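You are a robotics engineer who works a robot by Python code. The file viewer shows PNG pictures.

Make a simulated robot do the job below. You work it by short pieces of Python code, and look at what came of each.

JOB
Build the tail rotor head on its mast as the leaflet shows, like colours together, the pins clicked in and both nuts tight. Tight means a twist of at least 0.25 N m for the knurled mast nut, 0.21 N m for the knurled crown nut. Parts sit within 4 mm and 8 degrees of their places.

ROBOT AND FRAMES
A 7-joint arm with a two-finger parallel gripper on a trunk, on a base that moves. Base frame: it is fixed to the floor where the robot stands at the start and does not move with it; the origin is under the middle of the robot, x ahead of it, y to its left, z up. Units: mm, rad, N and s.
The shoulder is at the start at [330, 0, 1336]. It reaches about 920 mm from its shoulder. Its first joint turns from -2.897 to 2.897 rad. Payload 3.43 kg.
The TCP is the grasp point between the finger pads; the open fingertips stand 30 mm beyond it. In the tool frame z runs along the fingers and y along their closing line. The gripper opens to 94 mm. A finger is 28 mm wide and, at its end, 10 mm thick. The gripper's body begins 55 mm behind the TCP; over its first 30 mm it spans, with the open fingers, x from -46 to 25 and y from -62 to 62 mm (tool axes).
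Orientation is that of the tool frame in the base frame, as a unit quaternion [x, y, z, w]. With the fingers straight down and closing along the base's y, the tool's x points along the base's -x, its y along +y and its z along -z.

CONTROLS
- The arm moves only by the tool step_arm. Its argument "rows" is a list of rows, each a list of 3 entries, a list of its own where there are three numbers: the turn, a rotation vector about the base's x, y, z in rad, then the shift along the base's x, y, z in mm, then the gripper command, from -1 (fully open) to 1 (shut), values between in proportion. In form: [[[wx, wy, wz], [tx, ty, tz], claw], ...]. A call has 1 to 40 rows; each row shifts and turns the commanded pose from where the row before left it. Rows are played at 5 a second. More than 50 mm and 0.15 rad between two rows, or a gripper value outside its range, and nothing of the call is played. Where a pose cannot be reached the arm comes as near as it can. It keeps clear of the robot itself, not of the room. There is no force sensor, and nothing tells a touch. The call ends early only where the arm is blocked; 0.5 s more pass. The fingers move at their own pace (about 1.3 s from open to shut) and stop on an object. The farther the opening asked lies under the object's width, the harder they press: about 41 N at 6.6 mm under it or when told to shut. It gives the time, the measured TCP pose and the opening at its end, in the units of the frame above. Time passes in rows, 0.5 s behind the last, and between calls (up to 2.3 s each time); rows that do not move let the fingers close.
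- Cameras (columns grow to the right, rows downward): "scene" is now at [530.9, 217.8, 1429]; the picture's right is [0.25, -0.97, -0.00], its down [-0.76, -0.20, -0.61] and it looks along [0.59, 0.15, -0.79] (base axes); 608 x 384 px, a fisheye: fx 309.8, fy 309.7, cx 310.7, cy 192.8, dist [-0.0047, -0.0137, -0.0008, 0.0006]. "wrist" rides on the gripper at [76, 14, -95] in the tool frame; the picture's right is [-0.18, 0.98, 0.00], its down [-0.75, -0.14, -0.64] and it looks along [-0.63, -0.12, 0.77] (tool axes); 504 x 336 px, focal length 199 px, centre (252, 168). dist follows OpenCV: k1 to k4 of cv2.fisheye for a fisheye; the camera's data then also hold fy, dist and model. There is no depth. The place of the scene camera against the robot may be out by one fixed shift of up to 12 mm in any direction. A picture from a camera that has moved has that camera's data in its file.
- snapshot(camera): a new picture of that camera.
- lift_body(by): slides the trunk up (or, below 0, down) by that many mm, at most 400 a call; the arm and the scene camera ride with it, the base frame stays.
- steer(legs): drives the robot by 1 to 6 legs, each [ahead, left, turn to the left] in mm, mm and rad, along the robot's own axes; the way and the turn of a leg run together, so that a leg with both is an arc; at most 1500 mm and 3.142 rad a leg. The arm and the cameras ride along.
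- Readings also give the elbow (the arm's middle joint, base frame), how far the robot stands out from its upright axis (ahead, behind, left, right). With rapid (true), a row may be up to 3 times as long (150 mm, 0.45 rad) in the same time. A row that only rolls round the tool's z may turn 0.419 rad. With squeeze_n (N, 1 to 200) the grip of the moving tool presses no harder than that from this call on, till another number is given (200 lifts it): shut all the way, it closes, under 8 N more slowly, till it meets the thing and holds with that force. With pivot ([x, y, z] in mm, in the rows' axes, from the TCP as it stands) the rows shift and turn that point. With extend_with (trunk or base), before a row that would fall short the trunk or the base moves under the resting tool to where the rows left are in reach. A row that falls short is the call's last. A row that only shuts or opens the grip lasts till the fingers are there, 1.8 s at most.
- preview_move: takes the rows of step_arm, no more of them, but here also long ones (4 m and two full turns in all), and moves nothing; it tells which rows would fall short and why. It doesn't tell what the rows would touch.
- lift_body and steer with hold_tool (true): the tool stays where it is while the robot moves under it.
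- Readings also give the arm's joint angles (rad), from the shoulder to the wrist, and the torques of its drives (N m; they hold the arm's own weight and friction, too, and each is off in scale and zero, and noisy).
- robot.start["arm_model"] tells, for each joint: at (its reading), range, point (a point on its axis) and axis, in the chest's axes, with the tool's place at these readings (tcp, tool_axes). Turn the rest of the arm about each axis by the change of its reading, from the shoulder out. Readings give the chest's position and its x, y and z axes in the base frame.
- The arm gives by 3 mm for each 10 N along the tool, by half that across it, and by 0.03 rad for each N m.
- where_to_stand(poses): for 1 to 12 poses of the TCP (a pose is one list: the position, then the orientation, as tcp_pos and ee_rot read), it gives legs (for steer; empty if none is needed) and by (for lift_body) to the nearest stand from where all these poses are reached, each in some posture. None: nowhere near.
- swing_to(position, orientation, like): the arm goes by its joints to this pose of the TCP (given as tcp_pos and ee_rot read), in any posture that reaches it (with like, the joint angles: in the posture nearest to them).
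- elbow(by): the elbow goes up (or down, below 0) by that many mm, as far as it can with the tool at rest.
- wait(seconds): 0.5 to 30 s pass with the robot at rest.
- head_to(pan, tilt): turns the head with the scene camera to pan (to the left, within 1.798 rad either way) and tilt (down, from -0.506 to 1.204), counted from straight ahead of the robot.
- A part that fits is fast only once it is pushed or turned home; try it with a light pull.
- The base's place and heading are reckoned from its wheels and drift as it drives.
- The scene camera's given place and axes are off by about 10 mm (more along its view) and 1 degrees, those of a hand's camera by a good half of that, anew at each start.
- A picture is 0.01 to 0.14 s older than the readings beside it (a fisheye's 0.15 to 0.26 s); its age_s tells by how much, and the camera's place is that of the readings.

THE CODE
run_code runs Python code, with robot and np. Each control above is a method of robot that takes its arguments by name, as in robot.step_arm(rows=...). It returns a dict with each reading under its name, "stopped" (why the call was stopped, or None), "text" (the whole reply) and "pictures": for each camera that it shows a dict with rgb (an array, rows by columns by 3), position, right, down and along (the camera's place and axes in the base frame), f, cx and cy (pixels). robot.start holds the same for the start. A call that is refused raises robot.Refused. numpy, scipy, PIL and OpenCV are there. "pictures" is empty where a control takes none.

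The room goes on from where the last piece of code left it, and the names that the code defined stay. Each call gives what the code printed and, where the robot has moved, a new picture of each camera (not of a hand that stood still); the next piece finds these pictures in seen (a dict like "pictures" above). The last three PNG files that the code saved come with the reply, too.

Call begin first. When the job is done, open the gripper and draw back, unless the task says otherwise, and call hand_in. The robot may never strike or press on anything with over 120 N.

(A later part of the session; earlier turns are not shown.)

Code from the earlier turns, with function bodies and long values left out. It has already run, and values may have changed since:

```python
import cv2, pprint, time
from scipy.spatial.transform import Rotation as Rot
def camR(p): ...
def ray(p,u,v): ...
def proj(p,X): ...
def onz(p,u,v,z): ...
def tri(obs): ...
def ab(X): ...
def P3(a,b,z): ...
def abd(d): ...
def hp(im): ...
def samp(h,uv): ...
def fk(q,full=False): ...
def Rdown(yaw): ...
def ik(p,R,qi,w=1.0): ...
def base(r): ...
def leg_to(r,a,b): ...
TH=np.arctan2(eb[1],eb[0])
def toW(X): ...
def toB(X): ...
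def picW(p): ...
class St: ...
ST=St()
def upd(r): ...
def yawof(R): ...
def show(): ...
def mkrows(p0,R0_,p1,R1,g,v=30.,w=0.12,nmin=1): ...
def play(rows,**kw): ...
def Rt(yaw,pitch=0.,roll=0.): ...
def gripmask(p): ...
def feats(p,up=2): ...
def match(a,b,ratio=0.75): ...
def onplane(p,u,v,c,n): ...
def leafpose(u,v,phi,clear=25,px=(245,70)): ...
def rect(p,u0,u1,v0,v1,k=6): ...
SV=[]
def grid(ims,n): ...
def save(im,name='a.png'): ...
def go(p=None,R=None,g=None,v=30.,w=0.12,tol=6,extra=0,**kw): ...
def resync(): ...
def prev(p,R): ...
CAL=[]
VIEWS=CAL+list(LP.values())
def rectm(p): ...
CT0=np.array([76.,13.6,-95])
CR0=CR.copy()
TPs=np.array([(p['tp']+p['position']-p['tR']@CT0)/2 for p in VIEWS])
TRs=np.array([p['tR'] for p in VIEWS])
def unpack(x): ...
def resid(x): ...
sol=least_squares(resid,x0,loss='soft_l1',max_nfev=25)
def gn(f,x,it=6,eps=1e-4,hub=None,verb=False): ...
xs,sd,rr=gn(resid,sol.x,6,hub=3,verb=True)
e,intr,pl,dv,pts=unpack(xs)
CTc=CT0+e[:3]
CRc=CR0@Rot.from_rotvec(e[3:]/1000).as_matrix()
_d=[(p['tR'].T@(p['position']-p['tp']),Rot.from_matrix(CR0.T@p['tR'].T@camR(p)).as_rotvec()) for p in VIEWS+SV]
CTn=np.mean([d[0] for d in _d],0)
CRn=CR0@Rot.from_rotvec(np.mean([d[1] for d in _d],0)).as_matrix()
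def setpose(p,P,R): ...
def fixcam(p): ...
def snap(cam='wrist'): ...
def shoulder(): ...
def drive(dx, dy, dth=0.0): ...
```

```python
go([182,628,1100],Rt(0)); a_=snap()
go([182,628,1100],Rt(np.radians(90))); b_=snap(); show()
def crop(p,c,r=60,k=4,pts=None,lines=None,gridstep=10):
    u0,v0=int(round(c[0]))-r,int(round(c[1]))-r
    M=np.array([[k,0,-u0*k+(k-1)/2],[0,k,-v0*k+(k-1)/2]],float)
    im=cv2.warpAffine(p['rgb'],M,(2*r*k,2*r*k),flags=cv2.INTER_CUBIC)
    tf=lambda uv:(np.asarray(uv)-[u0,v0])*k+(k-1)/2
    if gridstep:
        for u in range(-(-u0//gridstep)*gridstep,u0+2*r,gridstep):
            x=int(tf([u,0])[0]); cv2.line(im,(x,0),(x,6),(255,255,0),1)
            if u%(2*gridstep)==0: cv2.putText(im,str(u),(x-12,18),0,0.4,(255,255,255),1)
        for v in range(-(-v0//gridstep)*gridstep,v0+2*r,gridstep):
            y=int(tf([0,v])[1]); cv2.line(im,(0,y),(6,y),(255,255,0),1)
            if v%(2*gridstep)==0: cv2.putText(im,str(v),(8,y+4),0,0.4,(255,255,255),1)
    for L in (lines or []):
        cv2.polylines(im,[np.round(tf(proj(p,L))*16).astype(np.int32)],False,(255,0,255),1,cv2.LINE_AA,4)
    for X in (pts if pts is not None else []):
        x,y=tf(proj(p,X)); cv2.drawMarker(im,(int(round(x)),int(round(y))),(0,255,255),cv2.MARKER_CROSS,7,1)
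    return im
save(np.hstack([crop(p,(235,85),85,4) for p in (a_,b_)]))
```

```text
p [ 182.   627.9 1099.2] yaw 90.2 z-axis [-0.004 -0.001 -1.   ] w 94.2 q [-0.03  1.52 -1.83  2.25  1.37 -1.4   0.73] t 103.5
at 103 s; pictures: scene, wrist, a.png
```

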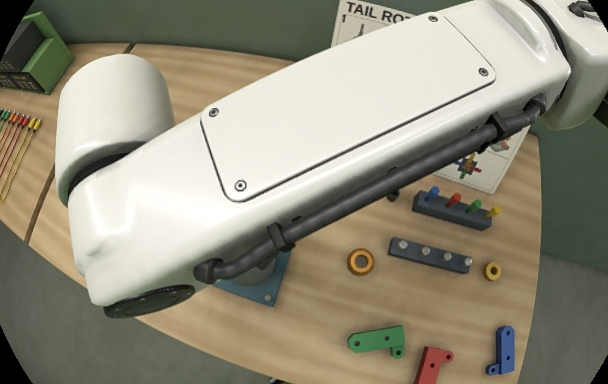

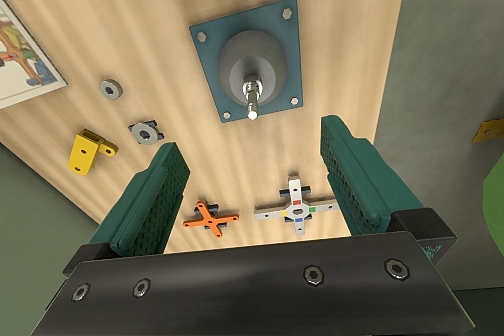

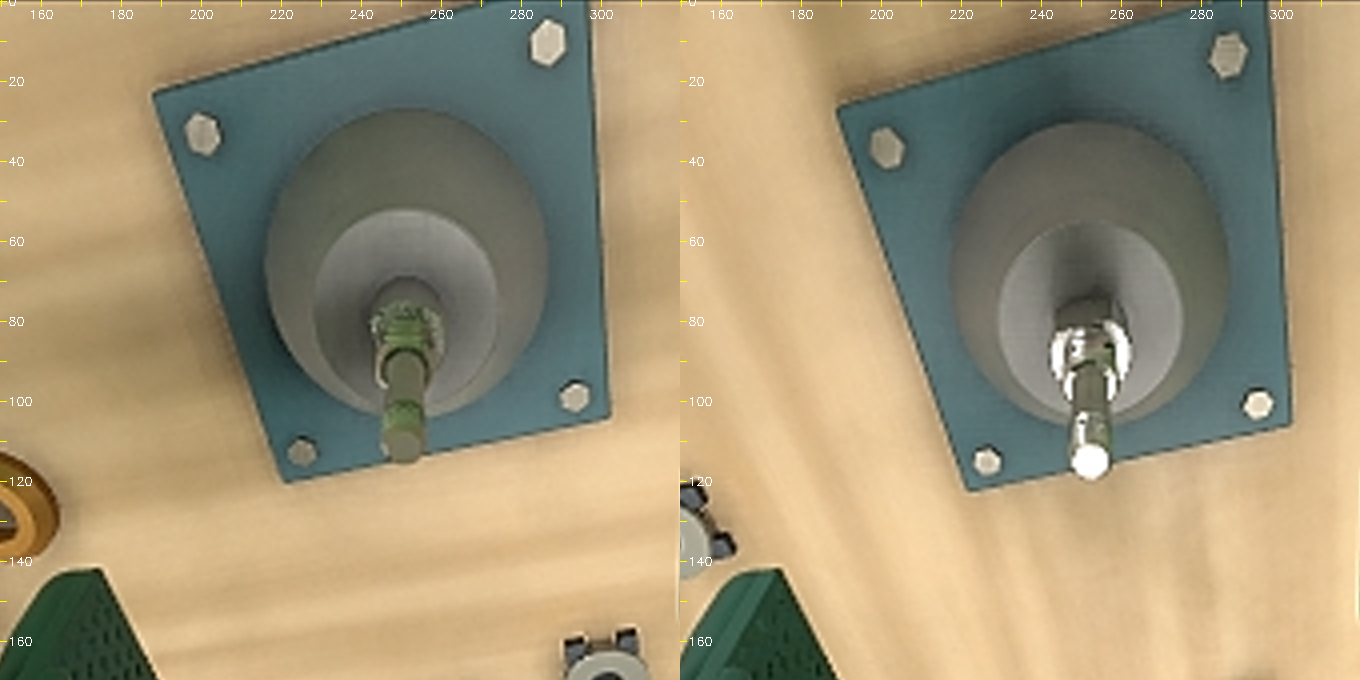

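```python
tip,_=tri([(a_,250.5,111),(b_,252.5,115)]); print(tip,_)
print(tri([(a_,221,120),(b_,189,26)]),tri([(a_,302,104),(b_,221.5,122)]))
MV=[a_,b_]
def goyaw(p,yaw,pitch=0,**kw):
    # turn by way of the unwrapped yaw
    y0=getattr(ST,'yaw',np.degrees(yawof(ST.cR)))
    n=int(np.ceil(abs(yaw-y0)/150)); p0=ST.cp.copy(); p=p0 if p is None else np.asarray(p,float)
    for i in range(1,max(n,1)+1):
        f_=i/max(n,1); ST.yaw=y0+(yaw-y0)*f_
        go(p0+(p-p0)*f_,Rt(np.radians(ST.yaw),np.radians(pitch)),**kw)
ST.yaw=90
zt=tip[2]+55
for yaw,off in [(90,0),(180,0),(270,0),(225,25),(135,25),(45,25),(-30,25),(0,0)]:
    d=np.array([np.cos(np.radians(yaw)),np.sin(np.radians(yaw)),0])
    goyaw(np.r_[tip[:2],zt]-off*d,yaw,extra=1); MV.append(snap())
save(grid([crop(p,proj(p,tip-[0,0,70]),90,2) for p in MV[2:]],4))
```

```text
[ 179.71   628.198 1018.59 ] [array([-0.1, -0.1]), array([-0.1,  0.1])]
(array([250.988, 560.386, 866.214]), [array([-0.1, -0.1]), array([-0.2,  0.2])]) (array([246.555, 697.69 , 871.908]), [array([-0.3, -0.4]), array([-0.3,  0.3])])
at 124 s; pictures: scene, wrist, a.png
```

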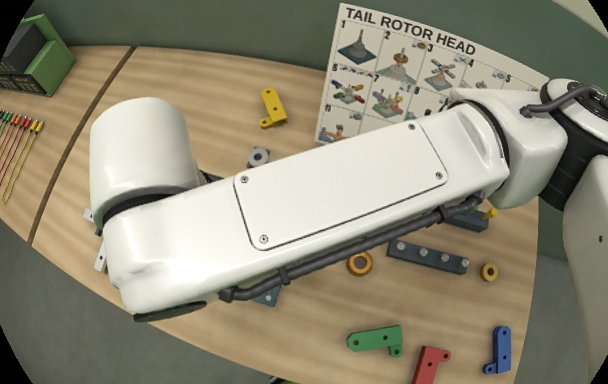

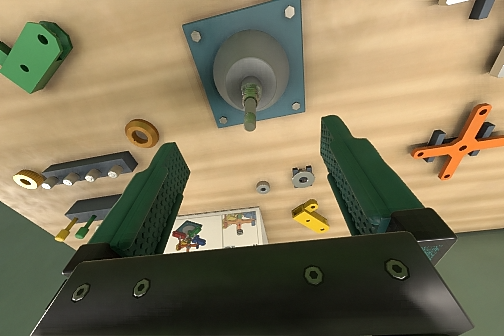

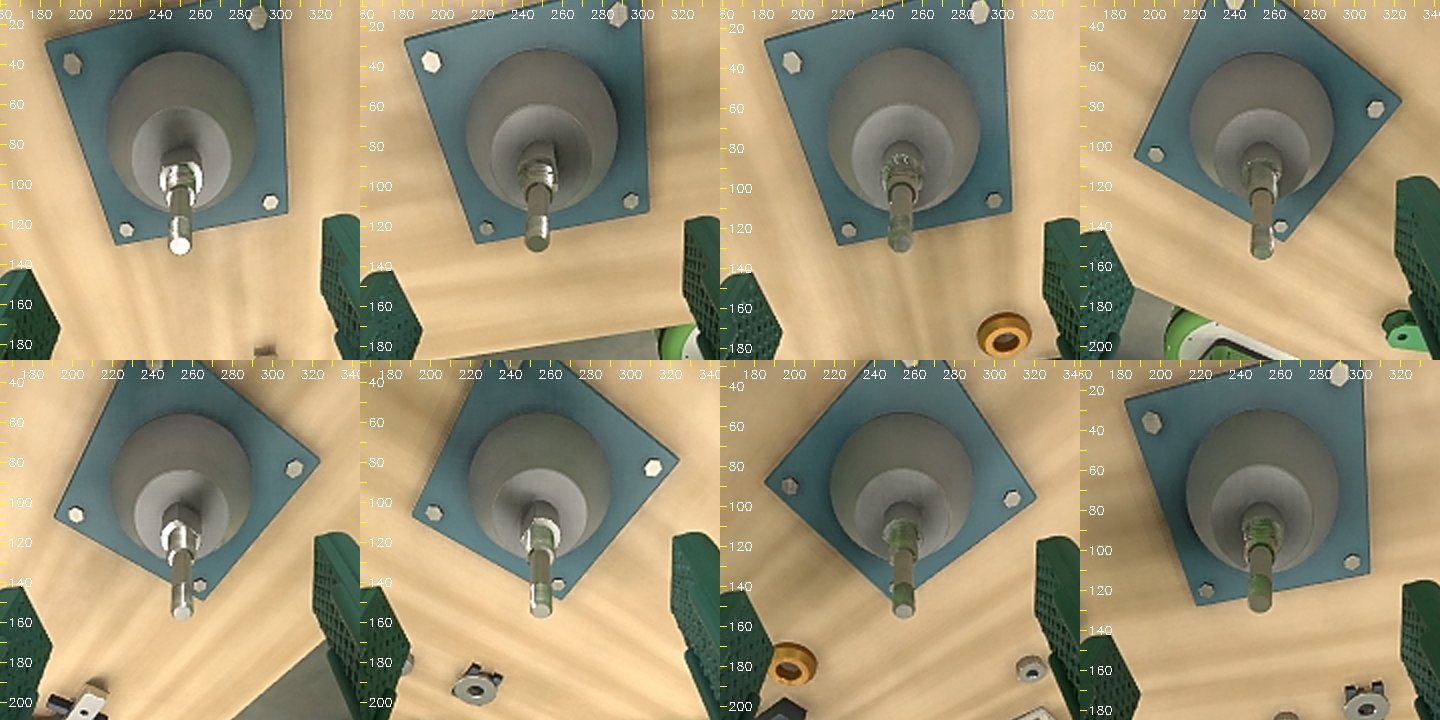

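```python
SVW=[]
for yaw in (30,75,120):
    d=np.array([np.cos(np.radians(yaw)),np.sin(np.radians(yaw)),0])
    goyaw(np.r_[tip[:2],1075]-30*d,yaw,pitch=40)
    go(np.r_[tip[:2],985]-22*d,v=20,extra=1); SVW.append(snap())
    go(np.r_[tip[:2],1075]-30*d)
save(np.hstack([crop(p,proj(p,tip-[0,0,50]),90,5)[:,200:700] for p in SVW]))
```

```text
at 138 s; pictures: scene, wrist, a.png
```

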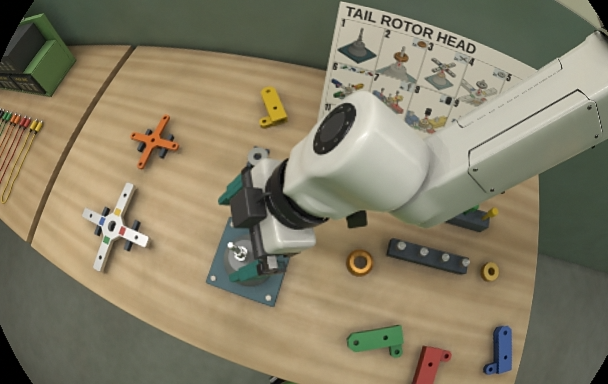

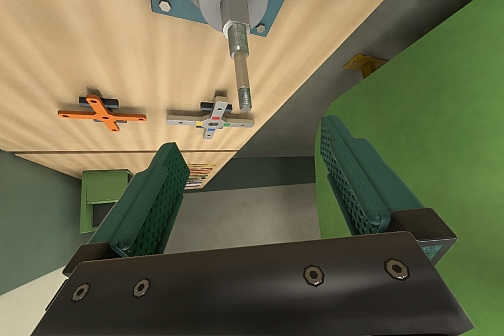

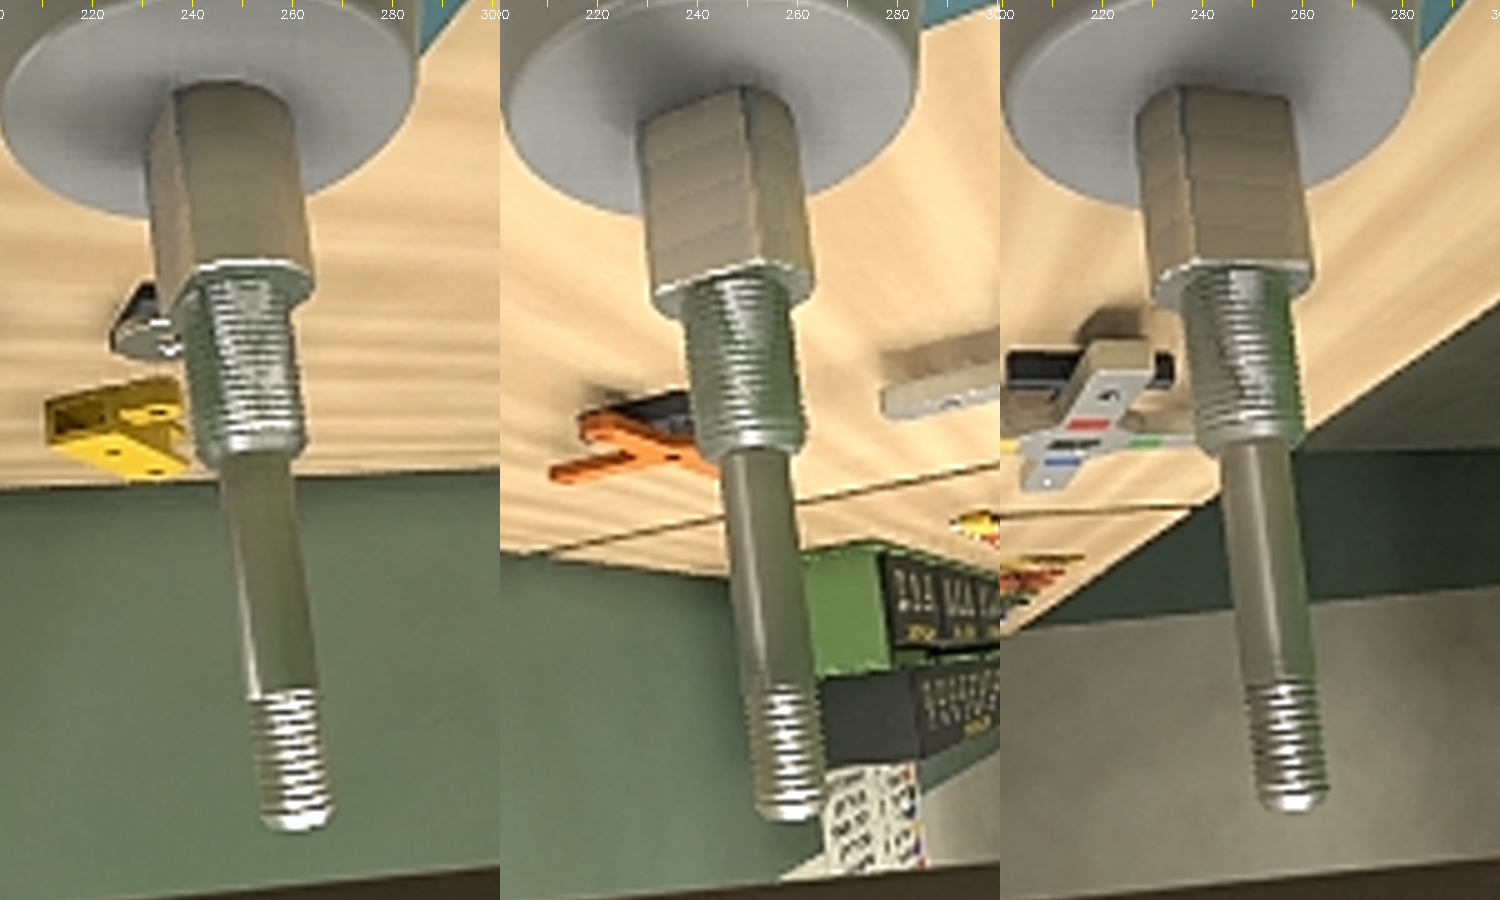

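```python
from scipy.ndimage import map_coordinates
def circ(c,r,n=36,a0=0,a1=2*np.pi):
    t=a0+(a1-a0)*(np.arange(n)+.5)/n; c=np.asarray(c,float)
    return c+r*np.stack([np.cos(t),np.sin(t),0*t],1),np.stack([-np.sin(t),np.cos(t),0*t],1)
def seg(a,b,n=12,m=0.08):
    a=np.asarray(a,float);b=np.asarray(b,float);t=np.linspace(m,1-m,n)[:,None]; d=(b-a)/np.linalg.norm(b-a)
    return a+t*(b-a),np.tile(d,(n,1))
def sil(c,r,z0,z1,cam,n=8):
    d=np.array([c[0]-cam[0],c[1]-cam[1]]); D=np.linalg.norm(d); a=np.arctan2(d[1],d[0]); out=[]
    for sg in (1,-1):
        t=a+sg*(np.pi/2+np.arcsin(r/D)); xy=np.array(c[:2])+r*np.array([np.cos(t),np.sin(t)])
        out.append(seg(np.r_[xy,z0],np.r_[xy,z1],n,0.))
    return out
def cat(L): return np.vstack([l[0] for l in L]),np.vstack([l[1] for l in L])
def Rz(a): 
    c_,s_=np.cos(a),np.sin(a); return np.array([[c_,-s_,0],[s_,c_,0],[0,0,1]])
def camof(p,d=None,ex=None):
    P,R=p['P'],p['R']
    if d is not None: P=P+d[:3]; R=Rot.from_rotvec(d[3:]/1000).as_matrix()@R
    ct,cr=CTc,CRc
    if ex is not None: ct=CTc+ex[:3]; cr=CRc@Rot.from_rotvec(ex[3:]/1000).as_matrix()
    return P+R@ct,R@cr
def pj(cam,X):
    c=(X-cam[0])@cam[1]; return 198.8*c[:,:2]/np.maximum(c[:,2:],1)+[251.5,167.5]
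def findedges(p,uv,nr,s,thr=8,mask=None):
    if 'fl' not in p: p['fl']=cv2.GaussianBlur(p['rgb'].astype(np.float32),(0,0),0.6)
    t=np.arange(-s-0.5,s+0.51,0.25); tg=np.stack([-nr[:,1],nr[:,0]],1); I=0
    for o in (-0.7,0,0.7):
        Q=(uv[:,None]+t[None,:,None]*nr[:,None]+o*tg[:,None]).astype(np.float32)
        I=I+cv2.remap(p['fl'],Q[...,0],Q[...,1],cv2.INTER_CUBIC,borderMode=cv2.BORDER_REPLICATE)/3
    G=np.linalg.norm(I[:,4:]-I[:,:-4],axis=2); tt=t[2:-2]
    k=(G*np.exp(-0.5*(tt/(1.2*s))**2)).argmax(1); n_=np.arange(len(k)); 
    for _ in range(3):
        kk=np.clip(k,1,len(tt)-2); k=np.where(G[n_,kk+1]>G[n_,kk],kk+1,np.where(G[n_,kk-1]>G[n_,kk],kk-1,kk))
    ok=(k>0)&(k<len(tt)-1); k=np.clip(k,1,len(tt)-2)
    a,b,c=G[n_,k-1],G[n_,k],G[n_,k+1]; off=tt[k]+0.25*np.clip(0.5*(a-c)/np.minimum(a-2*b+c,-1e-6),-1,1)
    ok&=(b>thr)&(uv[:,0]>2)&(uv[:,0]<501)&(uv[:,1]>2)&(uv[:,1]<333)
    if mask is not None: ok&=mask[np.clip(uv[:,1],0,335).astype(int),np.clip(uv[:,0],0,503).astype(int)]>0
    return uv+off[:,None]*nr,ok
def fit(model,x0,views,ss=(4,2.5,1.5,1.2),free=True,sig=0.3,prior=None,exfree=False,thr=8,masks=None,psig=(.45,.45,.45,1.2,1.2,1.2),verb=True):
    nx=len(x0); nv=len(views); x=np.r_[np.asarray(x0,float),np.zeros(6*nv if free else 0),np.zeros(6 if exfree else 0)]; x0=np.asarray(x0,float)
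    def cam_(x,j): return camof(views[j],x[nx+6*j:nx+6*j+6] if free else None,x[-6:] if exfree else None)
    for s_ in ss:
        T=[]
        for j,p in enumerate(views):
            cm=cam_(x,j); X,Tg=model(x[:nx],cm[0],p); uv=pj(cm,X); d=pj(cm,X+0.05*Tg)-uv; d/=np.linalg.norm(d,axis=1)[:,None]+1e-12
            nr=np.stack([-d[:,1],d[:,0]],1); q,ok=findedges(p,uv,nr,s_,thr,masks[j] if masks is not None else maskw(p))
            if hasattr(model,'vis'): ok&=model.vis(x[:nx],cm[0],p,X)
            T.append((q,nr,ok))
        def rv(x,j):
            cm=cam_(x,j); X,_=model(x[:nx],cm[0],views[j]); q,nr,ok=T[j]
            return (((pj(cm,X)-q)*nr).sum(1))[ok]/sig
        for it in range(3):
            Hs=np.zeros((len(x),len(x))); g=np.zeros(len(x)); allr=[]
            for j in range(nv):
                idx=list(range(nx))+(list(range(nx+6*j,nx+6*j+6)) if free else [])+(list(range(len(x)-6,len(x))) if exfree else [])
                r0=rv(x,j); allr.append(r0*sig)
                if len(r0)==0: continue
                J=np.stack([(rv(x+1e-4*np.eye(1,len(x),k)[0],j)-r0)/1e-4 for k in idx],1)
                w=1/(1+(r0*sig/(0.35*s_))**2)**2*0.5
                Hs[np.ix_(idx,idx)]+=J.T@(J*w[:,None]); g[idx]+=J.T@(w*r0)
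            pw=np.r_[1/np.asarray(prior if prior is not None else [30]*nx,float)**2,np.tile(1/np.array(psig)**2,nv if free else 0),1/np.array([.4,.4,.4,1,1,1])**2 if exfree else []]
            Hs+=np.diag(pw); g+=pw*(x-np.r_[x0,np.zeros(len(x)-nx)]); x=x-np.linalg.solve(Hs,g)
    sd=np.sqrt(np.diag(np.linalg.inv(Hs)))
    F=St(); F.x=x[:nx]; F.sd=sd[:nx]; F.d=x[nx:nx+6*nv].reshape(nv,6) if free else np.zeros((nv,6)); F.ex=x[-6:] if exfree else None; F.T=T; F.views=views; F.model=model; F.cams=[cam_(x,j) for j in range(nv)]
    F.rms=[round(float(np.median(np.abs(r_))*1.48),2) if len(r_) else -1 for r_ in allr]; F.n=[len(r_) for r_ in allr]
    if verb: print('x',F.x.round(2),'sd',F.sd.round(2),'rms',F.rms,'n',F.n)
    return F
GM=gripmask(None)
def maskw(p): return p.get('mask',GM)
def showfit(F,js=None,r=60,k=4,c=None,n=3,name='a.png'):
    ims=[]
    for j in (js if js is not None else range(len(F.views))):
        p=F.views[j]; X,_=F.model(F.x,F.cams[j][0],p); uv=pj(F.cams[j],X); ok=F.T[j][2]
        cc=(uv[ok].min(0)+uv[ok].max(0))/2 if c is None else pj(F.cams[j],np.array([c],float))[0]
        im=crop(p,cc,r,k); o=np.round(cc).astype(int)-r
        for a,o_ in zip(uv,ok):
            x,y=(a-o)*k+(k-1)/2; cv2.circle(im,(int(x*16),int(y*16)),16,(255,0,255) if o_ else (0,120,255),-1,cv2.LINE_AA,4)
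        ims.append(im)
    im=grid(ims,min(n,len(ims)))
    if name: save(im,name)
    return im
def mastmodel(x,cam,p):
    cx,cy,yaw,hs,zp,rb,zh,rh,r1,r2=x; R=Rz(np.radians(yaw)); c=np.array([cx,cy,0]); L=[]
    cs=[c+R@[a*hs,b*hs,zp] for a,b in [(1,1),(-1,1),(-1,-1),(1,-1)]]
    for i in range(4): L.append(seg(cs[i],cs[(i+1)%4],16))
    L.append(circ([cx,cy,zh],rh,32)); L.append(circ([cx,cy,zp],rb,32))
    L+=sil(c,r1,990,1013,cam,8); L+=sil(c,r2,968,978,cam,4)
    return cat(L)
def mastvis(x,cam,p,X):
    ok=np.ones(len(X),bool); d=np.r_[x[:2]-cam[:2],0]; d/=np.linalg.norm(d); rel=(X-np.r_[x[:2],0]); u=rel@d; lat=np.abs(rel@[-d[1],d[0],0])
    R=Rz(np.radians(x[2]))
    for i,nn in enumerate([(0,1),(-1,0),(0,-1),(1,0)]):
        ok[16*i:16*i+16]=((cam-X[16*i:16*i+16])@(R@np.r_[nn,0]))<0
    ok[:96]&=~((u[:96]>0)&(lat[:96]<14)); ok[96:128]&=u[96:128]<0
    if p['R'][2,2]>-0.9: ok[:64]=False; ok[96:128]=False
    return ok
mastmodel.vis=mastvis
print(onz(a_,250,52,935),onz(a_,250,27,870),tri([(MV[2],252,61),(MV[0],251,52)]))
for p,(u,v) in zip(SVW,[(203,22),(200,21),(201,21)]): print([onz(p,u,v,z).round(1) for z in (925,930,935)])
print([proj(p,tip-[0,0,50]) for p in SVW])
```

```text
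[148.896 633.354 935.   ] [131.59  636.306 870.   ] (array([176.247, 628.541, 770.526]), [array([ 0.3, -0.3]), array([0.2, 0.3])])
[array([125.4, 590.9, 925. ]), array([120.9, 589.9, 930. ]), array([116.4, 588.9, 935. ])]
[array([167. , 560.1, 925. ]), array([164.4, 556.3, 930. ]), array([161.9, 552.5, 935. ])]
[array([217.6, 570.7, 925. ]), array([218.5, 566.2, 930. ]), array([219.4, 561.7, 935. ])]
[array([252.37, 157.81]), array([250.824, 159.481]), array([249.504, 159.597])]
at 138 s; pictures: none, as the robot has not moved
```

```python
F=fit(mastmodel,[179.7,628.2,0,69,869,50,930,29.5,4.5,7],MV+SVW,ss=(5,4,3,2,1.5,1.2),exfree=True)
print(F.ex); print(F.d.round(1))
showfit(F,[0,2,5,10,11,12],r=80,k=3,c=[179.7,628.2,950]);
```

```text
x [179.94 628.41   0.89  67.51 880.01  48.18 928.95  28.52   4.77   6.15] sd [0.15 0.15 0.08 0.22 0.89 0.16 0.66 0.1  0.04 0.07] rms [0.22, 0.39, 0.17, 0.24, 0.33, 0.15, 0.17, 0.19, 0.19, 0.21, 1.32, 0.33, 0.57] n [103, 94, 97, 99, 98, 106, 99, 100, 98, 102, 12, 19, 25]
[-1.732 -0.486 -0.831 -3.515 -0.106  0.089]
[[-0.4  0.5 -0.4 -0.8  1.   0.4]
 [-0.  -0.1  0.  -0.3  0.5 -0.6]
 [ 0.6 -0.2  0.3 -0.3 -0.2  0.1]
 [-0.5  0.  -0.1  0.6  0.3  0.3]
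 [-0.5 -0.4  0.3 -0.5  0.5 -0.8]
 [-0.5 -0.3  0.4 -0.7  0.  -0. ]
 [-0.3  0.7 -0.2  0.2  0.8 -0. ]
 [ 0.6  1.2  0.5  1.8 -0.6  0.3]
 [ 0.8 -0.8  0.4 -1.2 -0.9  0.2]
 [ 0.3  0.3  0.5 -0.1 -0.3  0.1]
 [-0.  -0.1 -0.1  0.   0.  -0. ]
 [-0.3 -0.5 -0.6 -0.1  0.3  0. ]
 [ 0.3 -0.4 -0.9 -0.2 -0.4 -0. ]]
at 138 s; pictures: a.png
```

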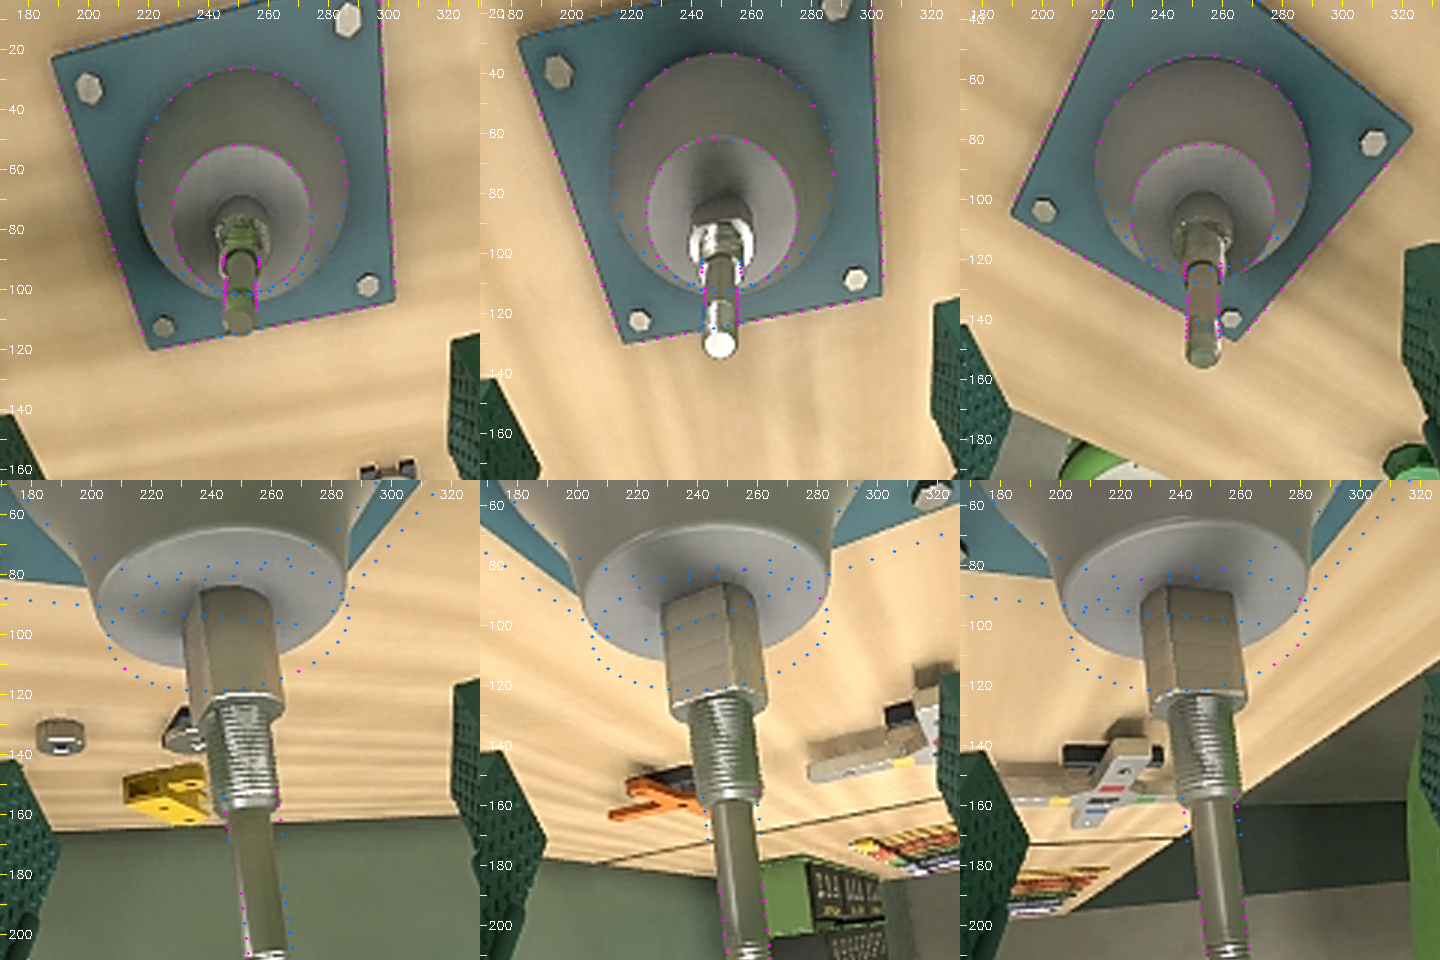

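```python
def mastmodel(x,cam,p):
    cx,cy,yaw,hs,zp,rb,zh,rh,r1,r2=x; R=Rz(np.radians(yaw)); c=np.array([cx,cy,0]); L=[]
    cs=[c+R@[a*hs,b*hs,zp] for a,b in [(1,1),(-1,1),(-1,-1),(1,-1)]]
    for i in range(4): L.append(seg(cs[i],cs[(i+1)%4],16))
    L.append(circ([cx,cy,zh],rh,32)); L.append(circ([cx,cy,zp],rb,32))
    L+=sil(c,r1,978,1000,cam,8); L+=sil(c,r2,953,968,cam,6)
    return cat(L)
def mastvis(x,cam,p,X):
    ok=np.ones(len(X),bool); d=np.r_[x[:2]-cam[:2],0]; d/=np.linalg.norm(d); rel=(X-np.r_[x[:2],0]); u=rel@d; lat=np.abs(rel@[-d[1],d[0],0])
    R=Rz(np.radians(x[2]))
    for i,nn in enumerate([(0,1),(-1,0),(0,-1),(1,0)]):
        ok[16*i:16*i+16]=((cam-X[16*i:16*i+16])@(R@np.r_[nn,0]))<0
    ok[:96]&=~((u[:96]>0)&(lat[:96]<14)); ok[96:128]&=u[96:128]<0
    if p['R'][2,2]>-0.9: ok[:64]&=lat[:64]>60; ok[96:128]=False
    else: ok[128:]=False
    return ok
mastmodel.vis=mastvis
F=fit(mastmodel,[179.9,628.4,0.9,70,868,50,919,30,4.3,7],MV+SVW,ss=(4,3,2,1.5,1.2),exfree=True)
print(F.ex); print(F.d.round(1))
showfit(F,[0,2,5,10,11,12],r=80,k=3,c=[179.7,628.2,950]);
```

```text
x [179.93 628.21   0.91  70.23 867.21  50.04 918.19  29.59   4.96   7.72] sd [0.15 0.15 0.07 0.17 0.61 0.14 0.49 0.08 0.06 0.06] rms [0.2, 0.41, 0.22, 0.22, 0.32, 0.14, 0.13, 0.09, 0.13, 0.23, 0.15, 0.18, 0.17] n [82, 80, 82, 81, 77, 83, 78, 77, 82, 81, 66, 73, 73]
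[-0.006 -0.111 -0.001  0.135 -0.057 -0.544]
[[-0.4  0.1 -0.2 -0.2  0.6  0.4]
 [-0.2 -0.2  0.1 -0.4  0.3 -0.7]
 [ 0.3 -0.3  0.1 -0.8 -0.6  0.1]
 [-0.3 -0.1 -0.4 -0.5  0.5  0.3]
 [-0.4 -0.3  0.2 -0.4  0.4 -0.7]
 [ 0.2  0.   0.1 -0.2 -0.7  0. ]
 [ 0.2 -0.2 -0.5 -0.6 -0.1  0.1]
 [-0.2  0.6  0.3  0.6 -0.   0.4]
 [ 0.2 -0.4  0.2 -0.8 -0.2  0.2]
 [ 0.2  0.2  0.3 -0.1 -0.4  0.1]
 [-0.2  0.2 -0.7 -0.5 -0.1  0.1]
 [ 0.3  0.   0.1 -0.3 -0.9  0.1]
 [ 0.4  0.2  0.5  0.   0.5 -0.3]]
at 138 s; pictures: a.png
```

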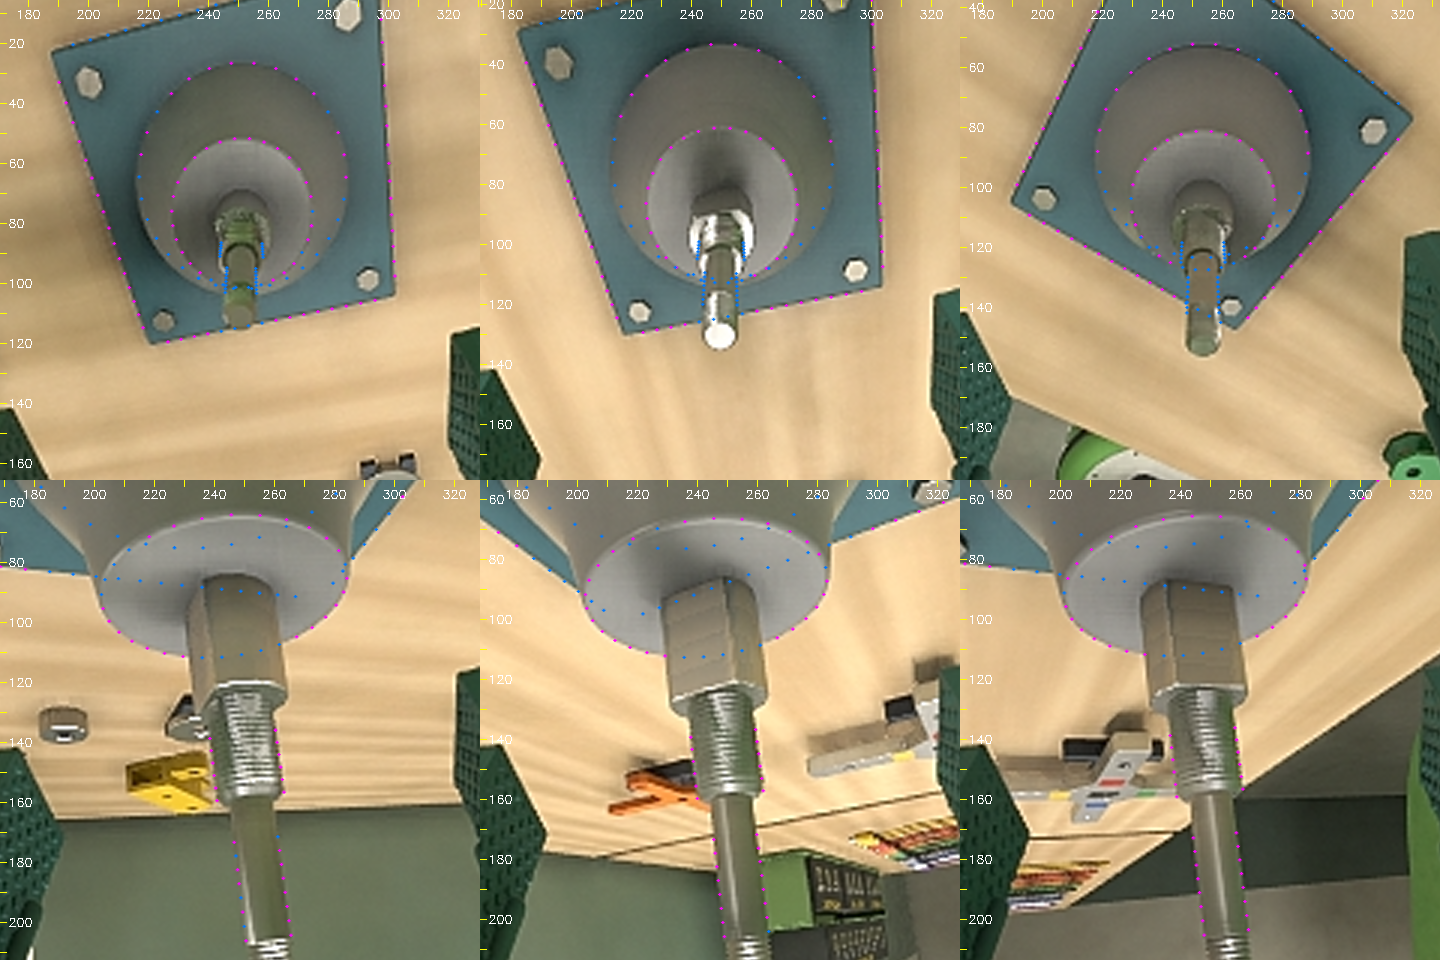

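```python
MX=F.x.copy(); M=MX[:2].copy(); MYAW=MX[2]
def applyfit(F):
    for j,p in enumerate(F.views):
        d=F.d[j]; setpose(p,p['P']+d[:3],Rot.from_rotvec(d[3:]/1000).as_matrix()@p['R'])
applyfit(F)
def warp(p,O,eu,ev,ur,vr,k=6,lab=None,step=10,lines=None):
    U,V=np.meshgrid(np.arange(ur[0],ur[1],1/k),np.arange(vr[1],vr[0],-1/k))
    uv=proj(p,np.asarray(O,float)+U[...,None]*np.asarray(eu,float)+V[...,None]*np.asarray(ev,float)).astype(np.float32)
    im=cv2.remap(p['rgb'],uv[...,0],uv[...,1],cv2.INTER_CUBIC); lab=lab or (0,0)
    for u in np.arange(np.ceil((ur[0]+lab[0])/step)*step,ur[1]+lab[0],step):
        x=int(round((u-lab[0]-ur[0])*k)); cv2.line(im,(x,0),(x,8),(255,255,0),1); cv2.putText(im,'%d'%u,(x-10,20),0,0.4,(255,255,255),1)
        for v in np.arange(np.ceil((vr[0]+lab[1])/step)*step,vr[1]+lab[1],step):
            y=int(round((vr[1]+lab[1]-v)*k)); cv2.circle(im,(x,y),1,(0,255,255),-1)
    for v in np.arange(np.ceil((vr[0]+lab[1])/step)*step,vr[1]+lab[1],step):
        y=int(round((vr[1]+lab[1]-v)*k)); cv2.line(im,(0,y),(8,y),(255,255,0),1); cv2.putText(im,'%d'%v,(10,y+4),0,0.4,(255,255,255),1)
    for L in (lines or []):
        L=np.asarray(L)-O; q=np.stack([(L@eu-ur[0])*k,(vr[1]-L@ev)*k],1)
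        cv2.polylines(im,[np.round(q*16).astype(np.int32)],False,(255,0,255),1,cv2.LINE_AA,4)
    return im
def side(p,c,zr,hw=25,k=7,step=10):
    d=np.r_[np.asarray(c[:2])-p['position'][:2],0]; d/=np.linalg.norm(d)
    return warp(p,np.r_[c[:2],0],[d[1],-d[0],0],[0,0,1],(-hw,hw),zr,k,step=step)
def top(p,c,z,hw=30,k=7,step=10,hh=None,lines=None):
    # picture: right = +X, up = +Y
    hh=hh or hw
    return warp(p,np.r_[c[:2],z],[1,0,0],[0,1,0],(-hw,hw),(-hh,hh),k,lab=(c[0],c[1]),step=step,lines=lines)
save(np.hstack([side(p,M,(905,1025),30,8) for p in SVW]))
save(np.hstack([top(p,M,918.2,30,8) for p in SVW]),'b.png')
```

```text
at 138 s; pictures: a.png, b.png
```

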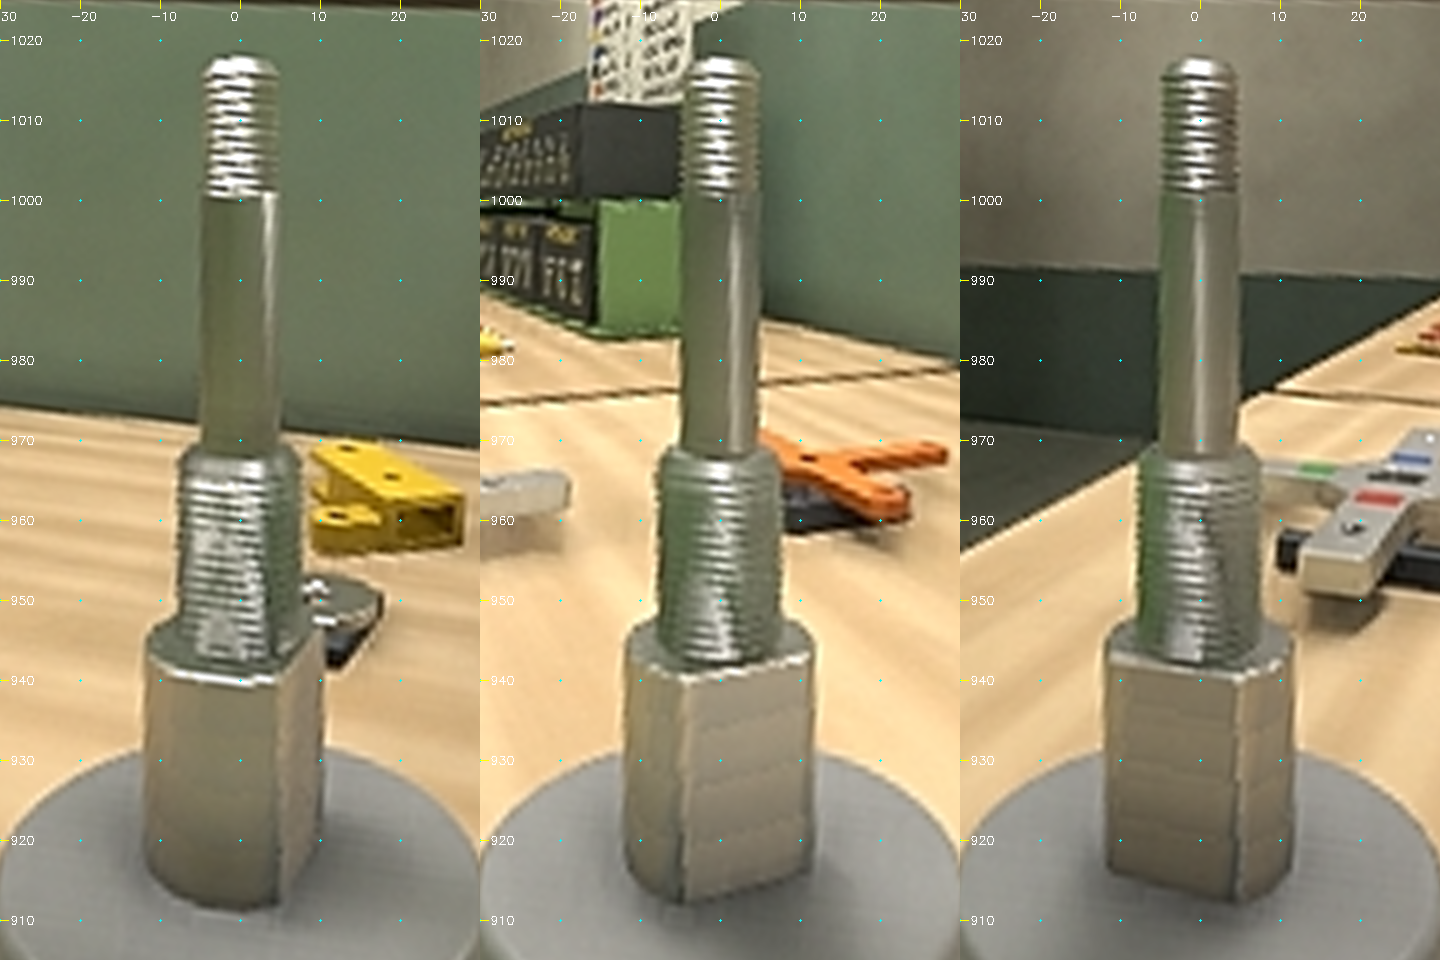

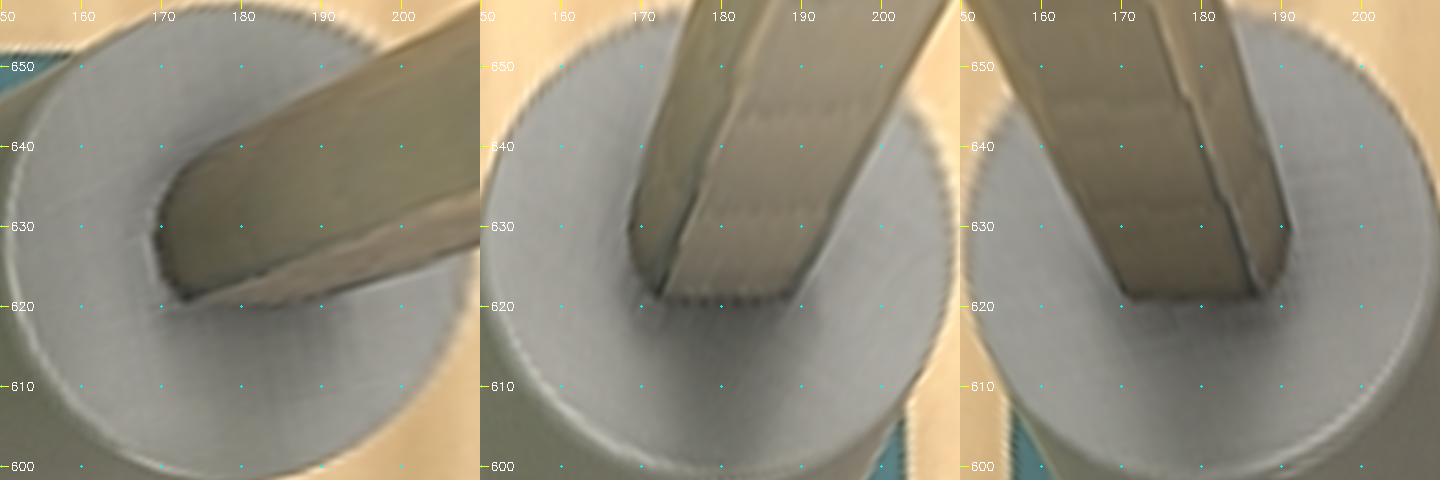

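```python
ZT=859.0
goyaw([250,500,1090],60)
cone0=onz(MV[9],142,133,870); print(cone0)
def dirv(yaw): return np.array([np.cos(np.radians(yaw)),np.sin(np.radians(yaw)),0])
def views(c,z,specs):
    out=[]
    for yaw,off,pitch in specs:
        goyaw(np.r_[c[:2],z]-off*dirv(yaw),yaw,pitch=pitch,extra=1); out.append(snap())
    return out
goyaw(np.r_[cone0[:2],1050],60)
CV=views(cone0,930,[(0,0,0),(90,0,0),(45,50,0)])
save(np.hstack([top(p,cone0,870,35,7) for p in CV]))
```

```text
[234.978 435.076 870.   ]
at 151 s; pictures: scene, wrist, a.png
```

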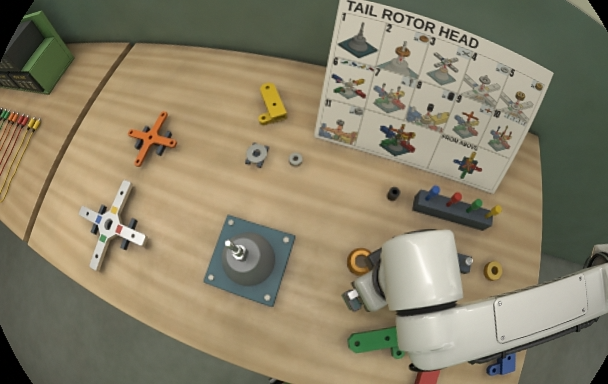

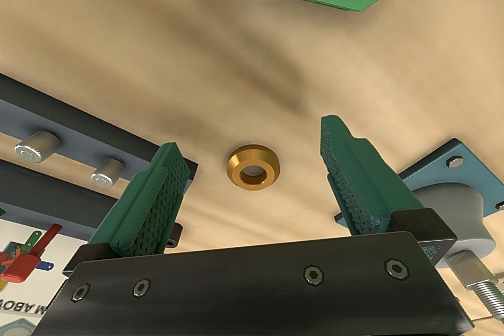

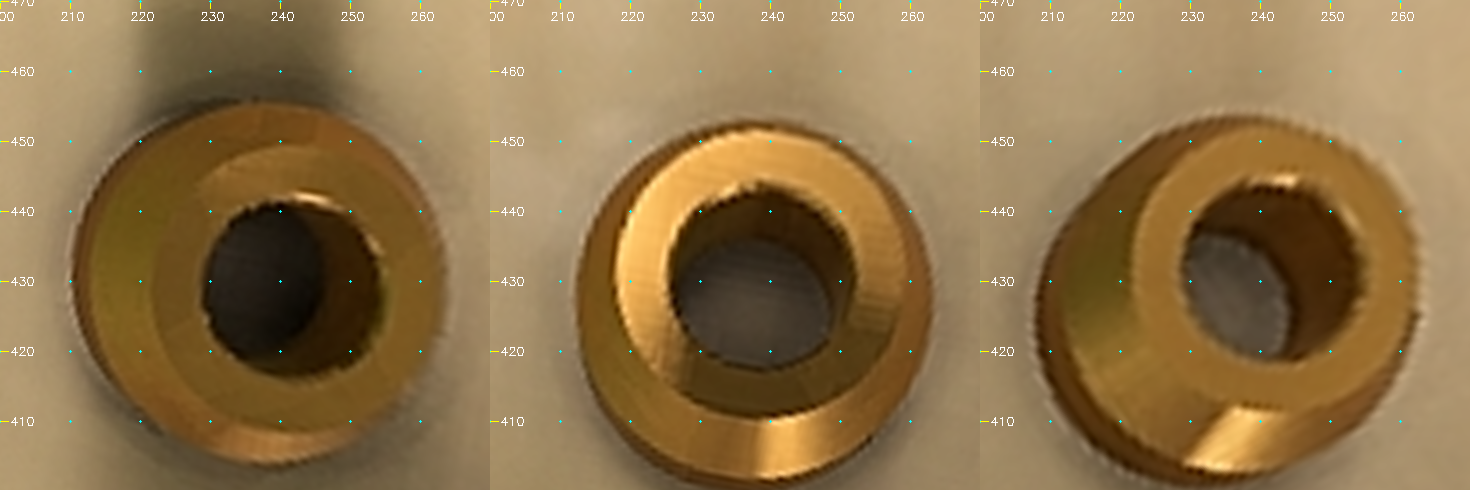

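```python
def conemodel(x,cam,p):
    cx,cy,zt,rt,rh,zb,rb,z0=x
    return cat([circ([cx,cy,zt],rh,28),circ([cx,cy,zt],rt,28),circ([cx,cy,zb],rb,28),circ([cx,cy,z0],rb,28),circ([cx,cy,z0],rh,28)])
def conevis(x,cam,p,X):
    d=np.r_[x[:2]-cam[:2],0]; d/=np.linalg.norm(d); u=(X-np.r_[x[:2],0])@d; ok=np.ones(len(X),bool)
    ok[56:84]=u[56:84]<5; ok[84:112]=u[84:112]<-15; ok[112:]=u[112:]>7
    return ok
conemodel.vis=conevis
F=fit(conemodel,[238.5,428,874,20,12.6,864,26,859],CV,ss=(3,2,1.5,1.2),thr=5); showfit(F,r=45,k=5)
FC=F
goyaw(ST.cp+[0,0,60],45)
G=[snap()]
go(g=0.0,extra=3); G.append(snap()); print(ST.w)
go(g=1.0,extra=3); G.append(snap()); print(ST.w)
go(g=-1.0,extra=3); show()
save(np.vstack([crop(p,(252,170),110,3)[150:500] for p in G]),'b.png')
```

```text
x [238.65 429.08 874.58  19.95  12.56 860.6   26.08 860.54] sd [0.42 0.33 0.73 0.11 0.09 0.83 0.15 0.8 ] rms [0.21, 0.19, 0.22] n [78, 86, 84]
47.1
0.1
p [201.3 399.4 990.3] yaw 45.3 z-axis [ 0.003  0.006 -1.   ] w 93.8 q [ 0.7   1.3  -2.29  2.52  0.82 -1.41  1.19] t 158.1
at 158 s; pictures: scene, wrist, a.png, b.png
```

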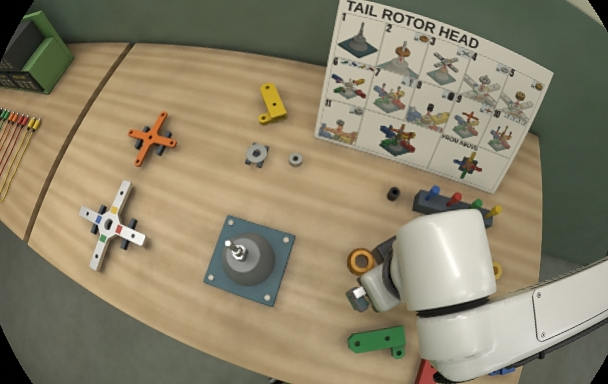

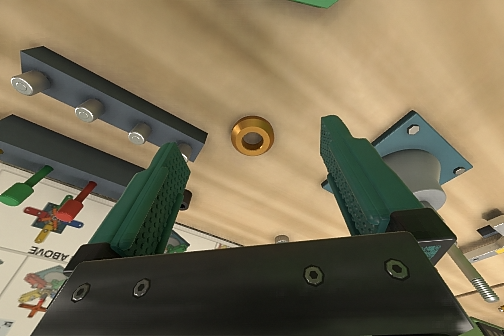

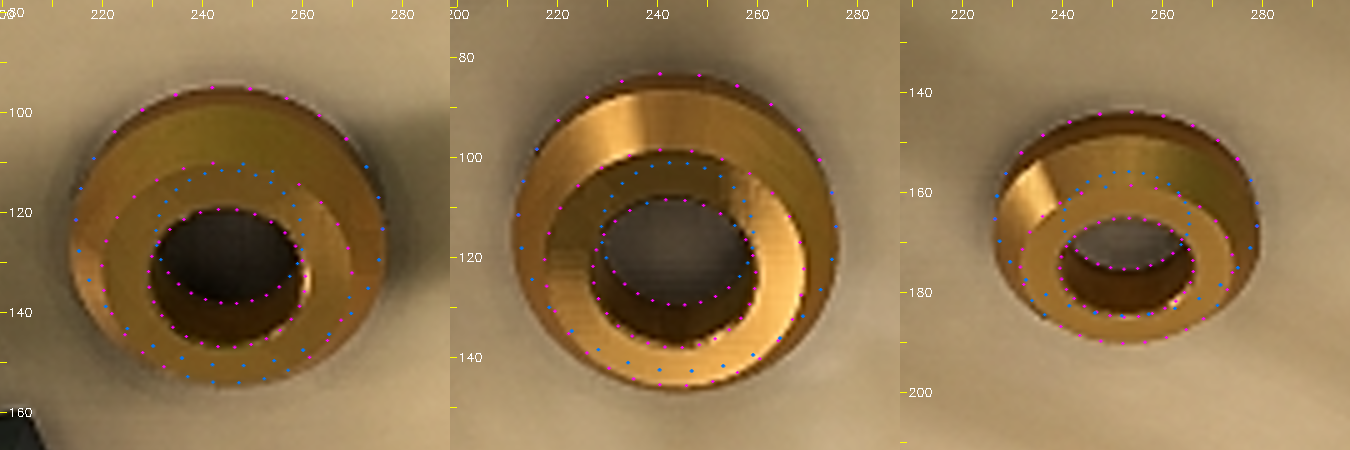

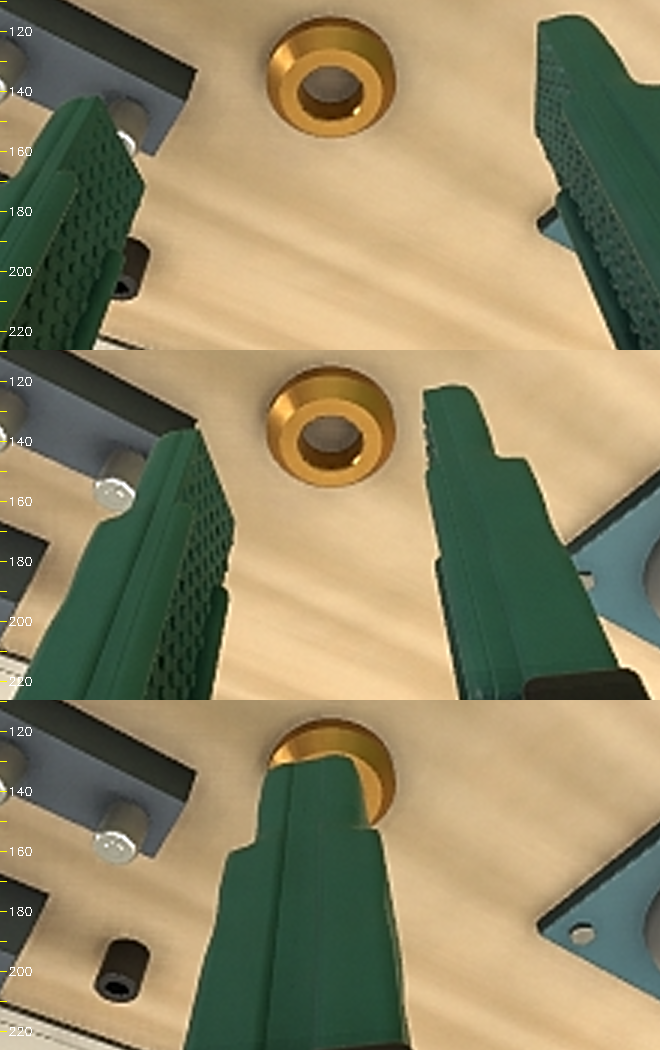

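```python
def toolview(p):
    q=dict(p); q['position']=CTc.copy(); q['right'],q['down'],q['along']=CRc.T; return q
ims=[warp(toolview(p),[14,0,0],[0,1,0],[0,0,-1],(-70,70),(-40,20),8) for p in G[1:]]
save(np.vstack(ims))
ims=[warp(toolview(G[0]),[0,-47,0],[1,0,0],[0,0,-1],(-30,30),(-40,40),8),warp(toolview(G[0]),[0,47,0],[1,0,0],[0,0,-1],(-30,30),(-40,40),8),warp(toolview(G[1]),[0,-23.5,0],[1,0,0],[0,0,-1],(-30,30),(-40,40),8)]
save(np.hstack(ims),'b.png')
```

```text
at 158 s; pictures: a.png, b.png
```

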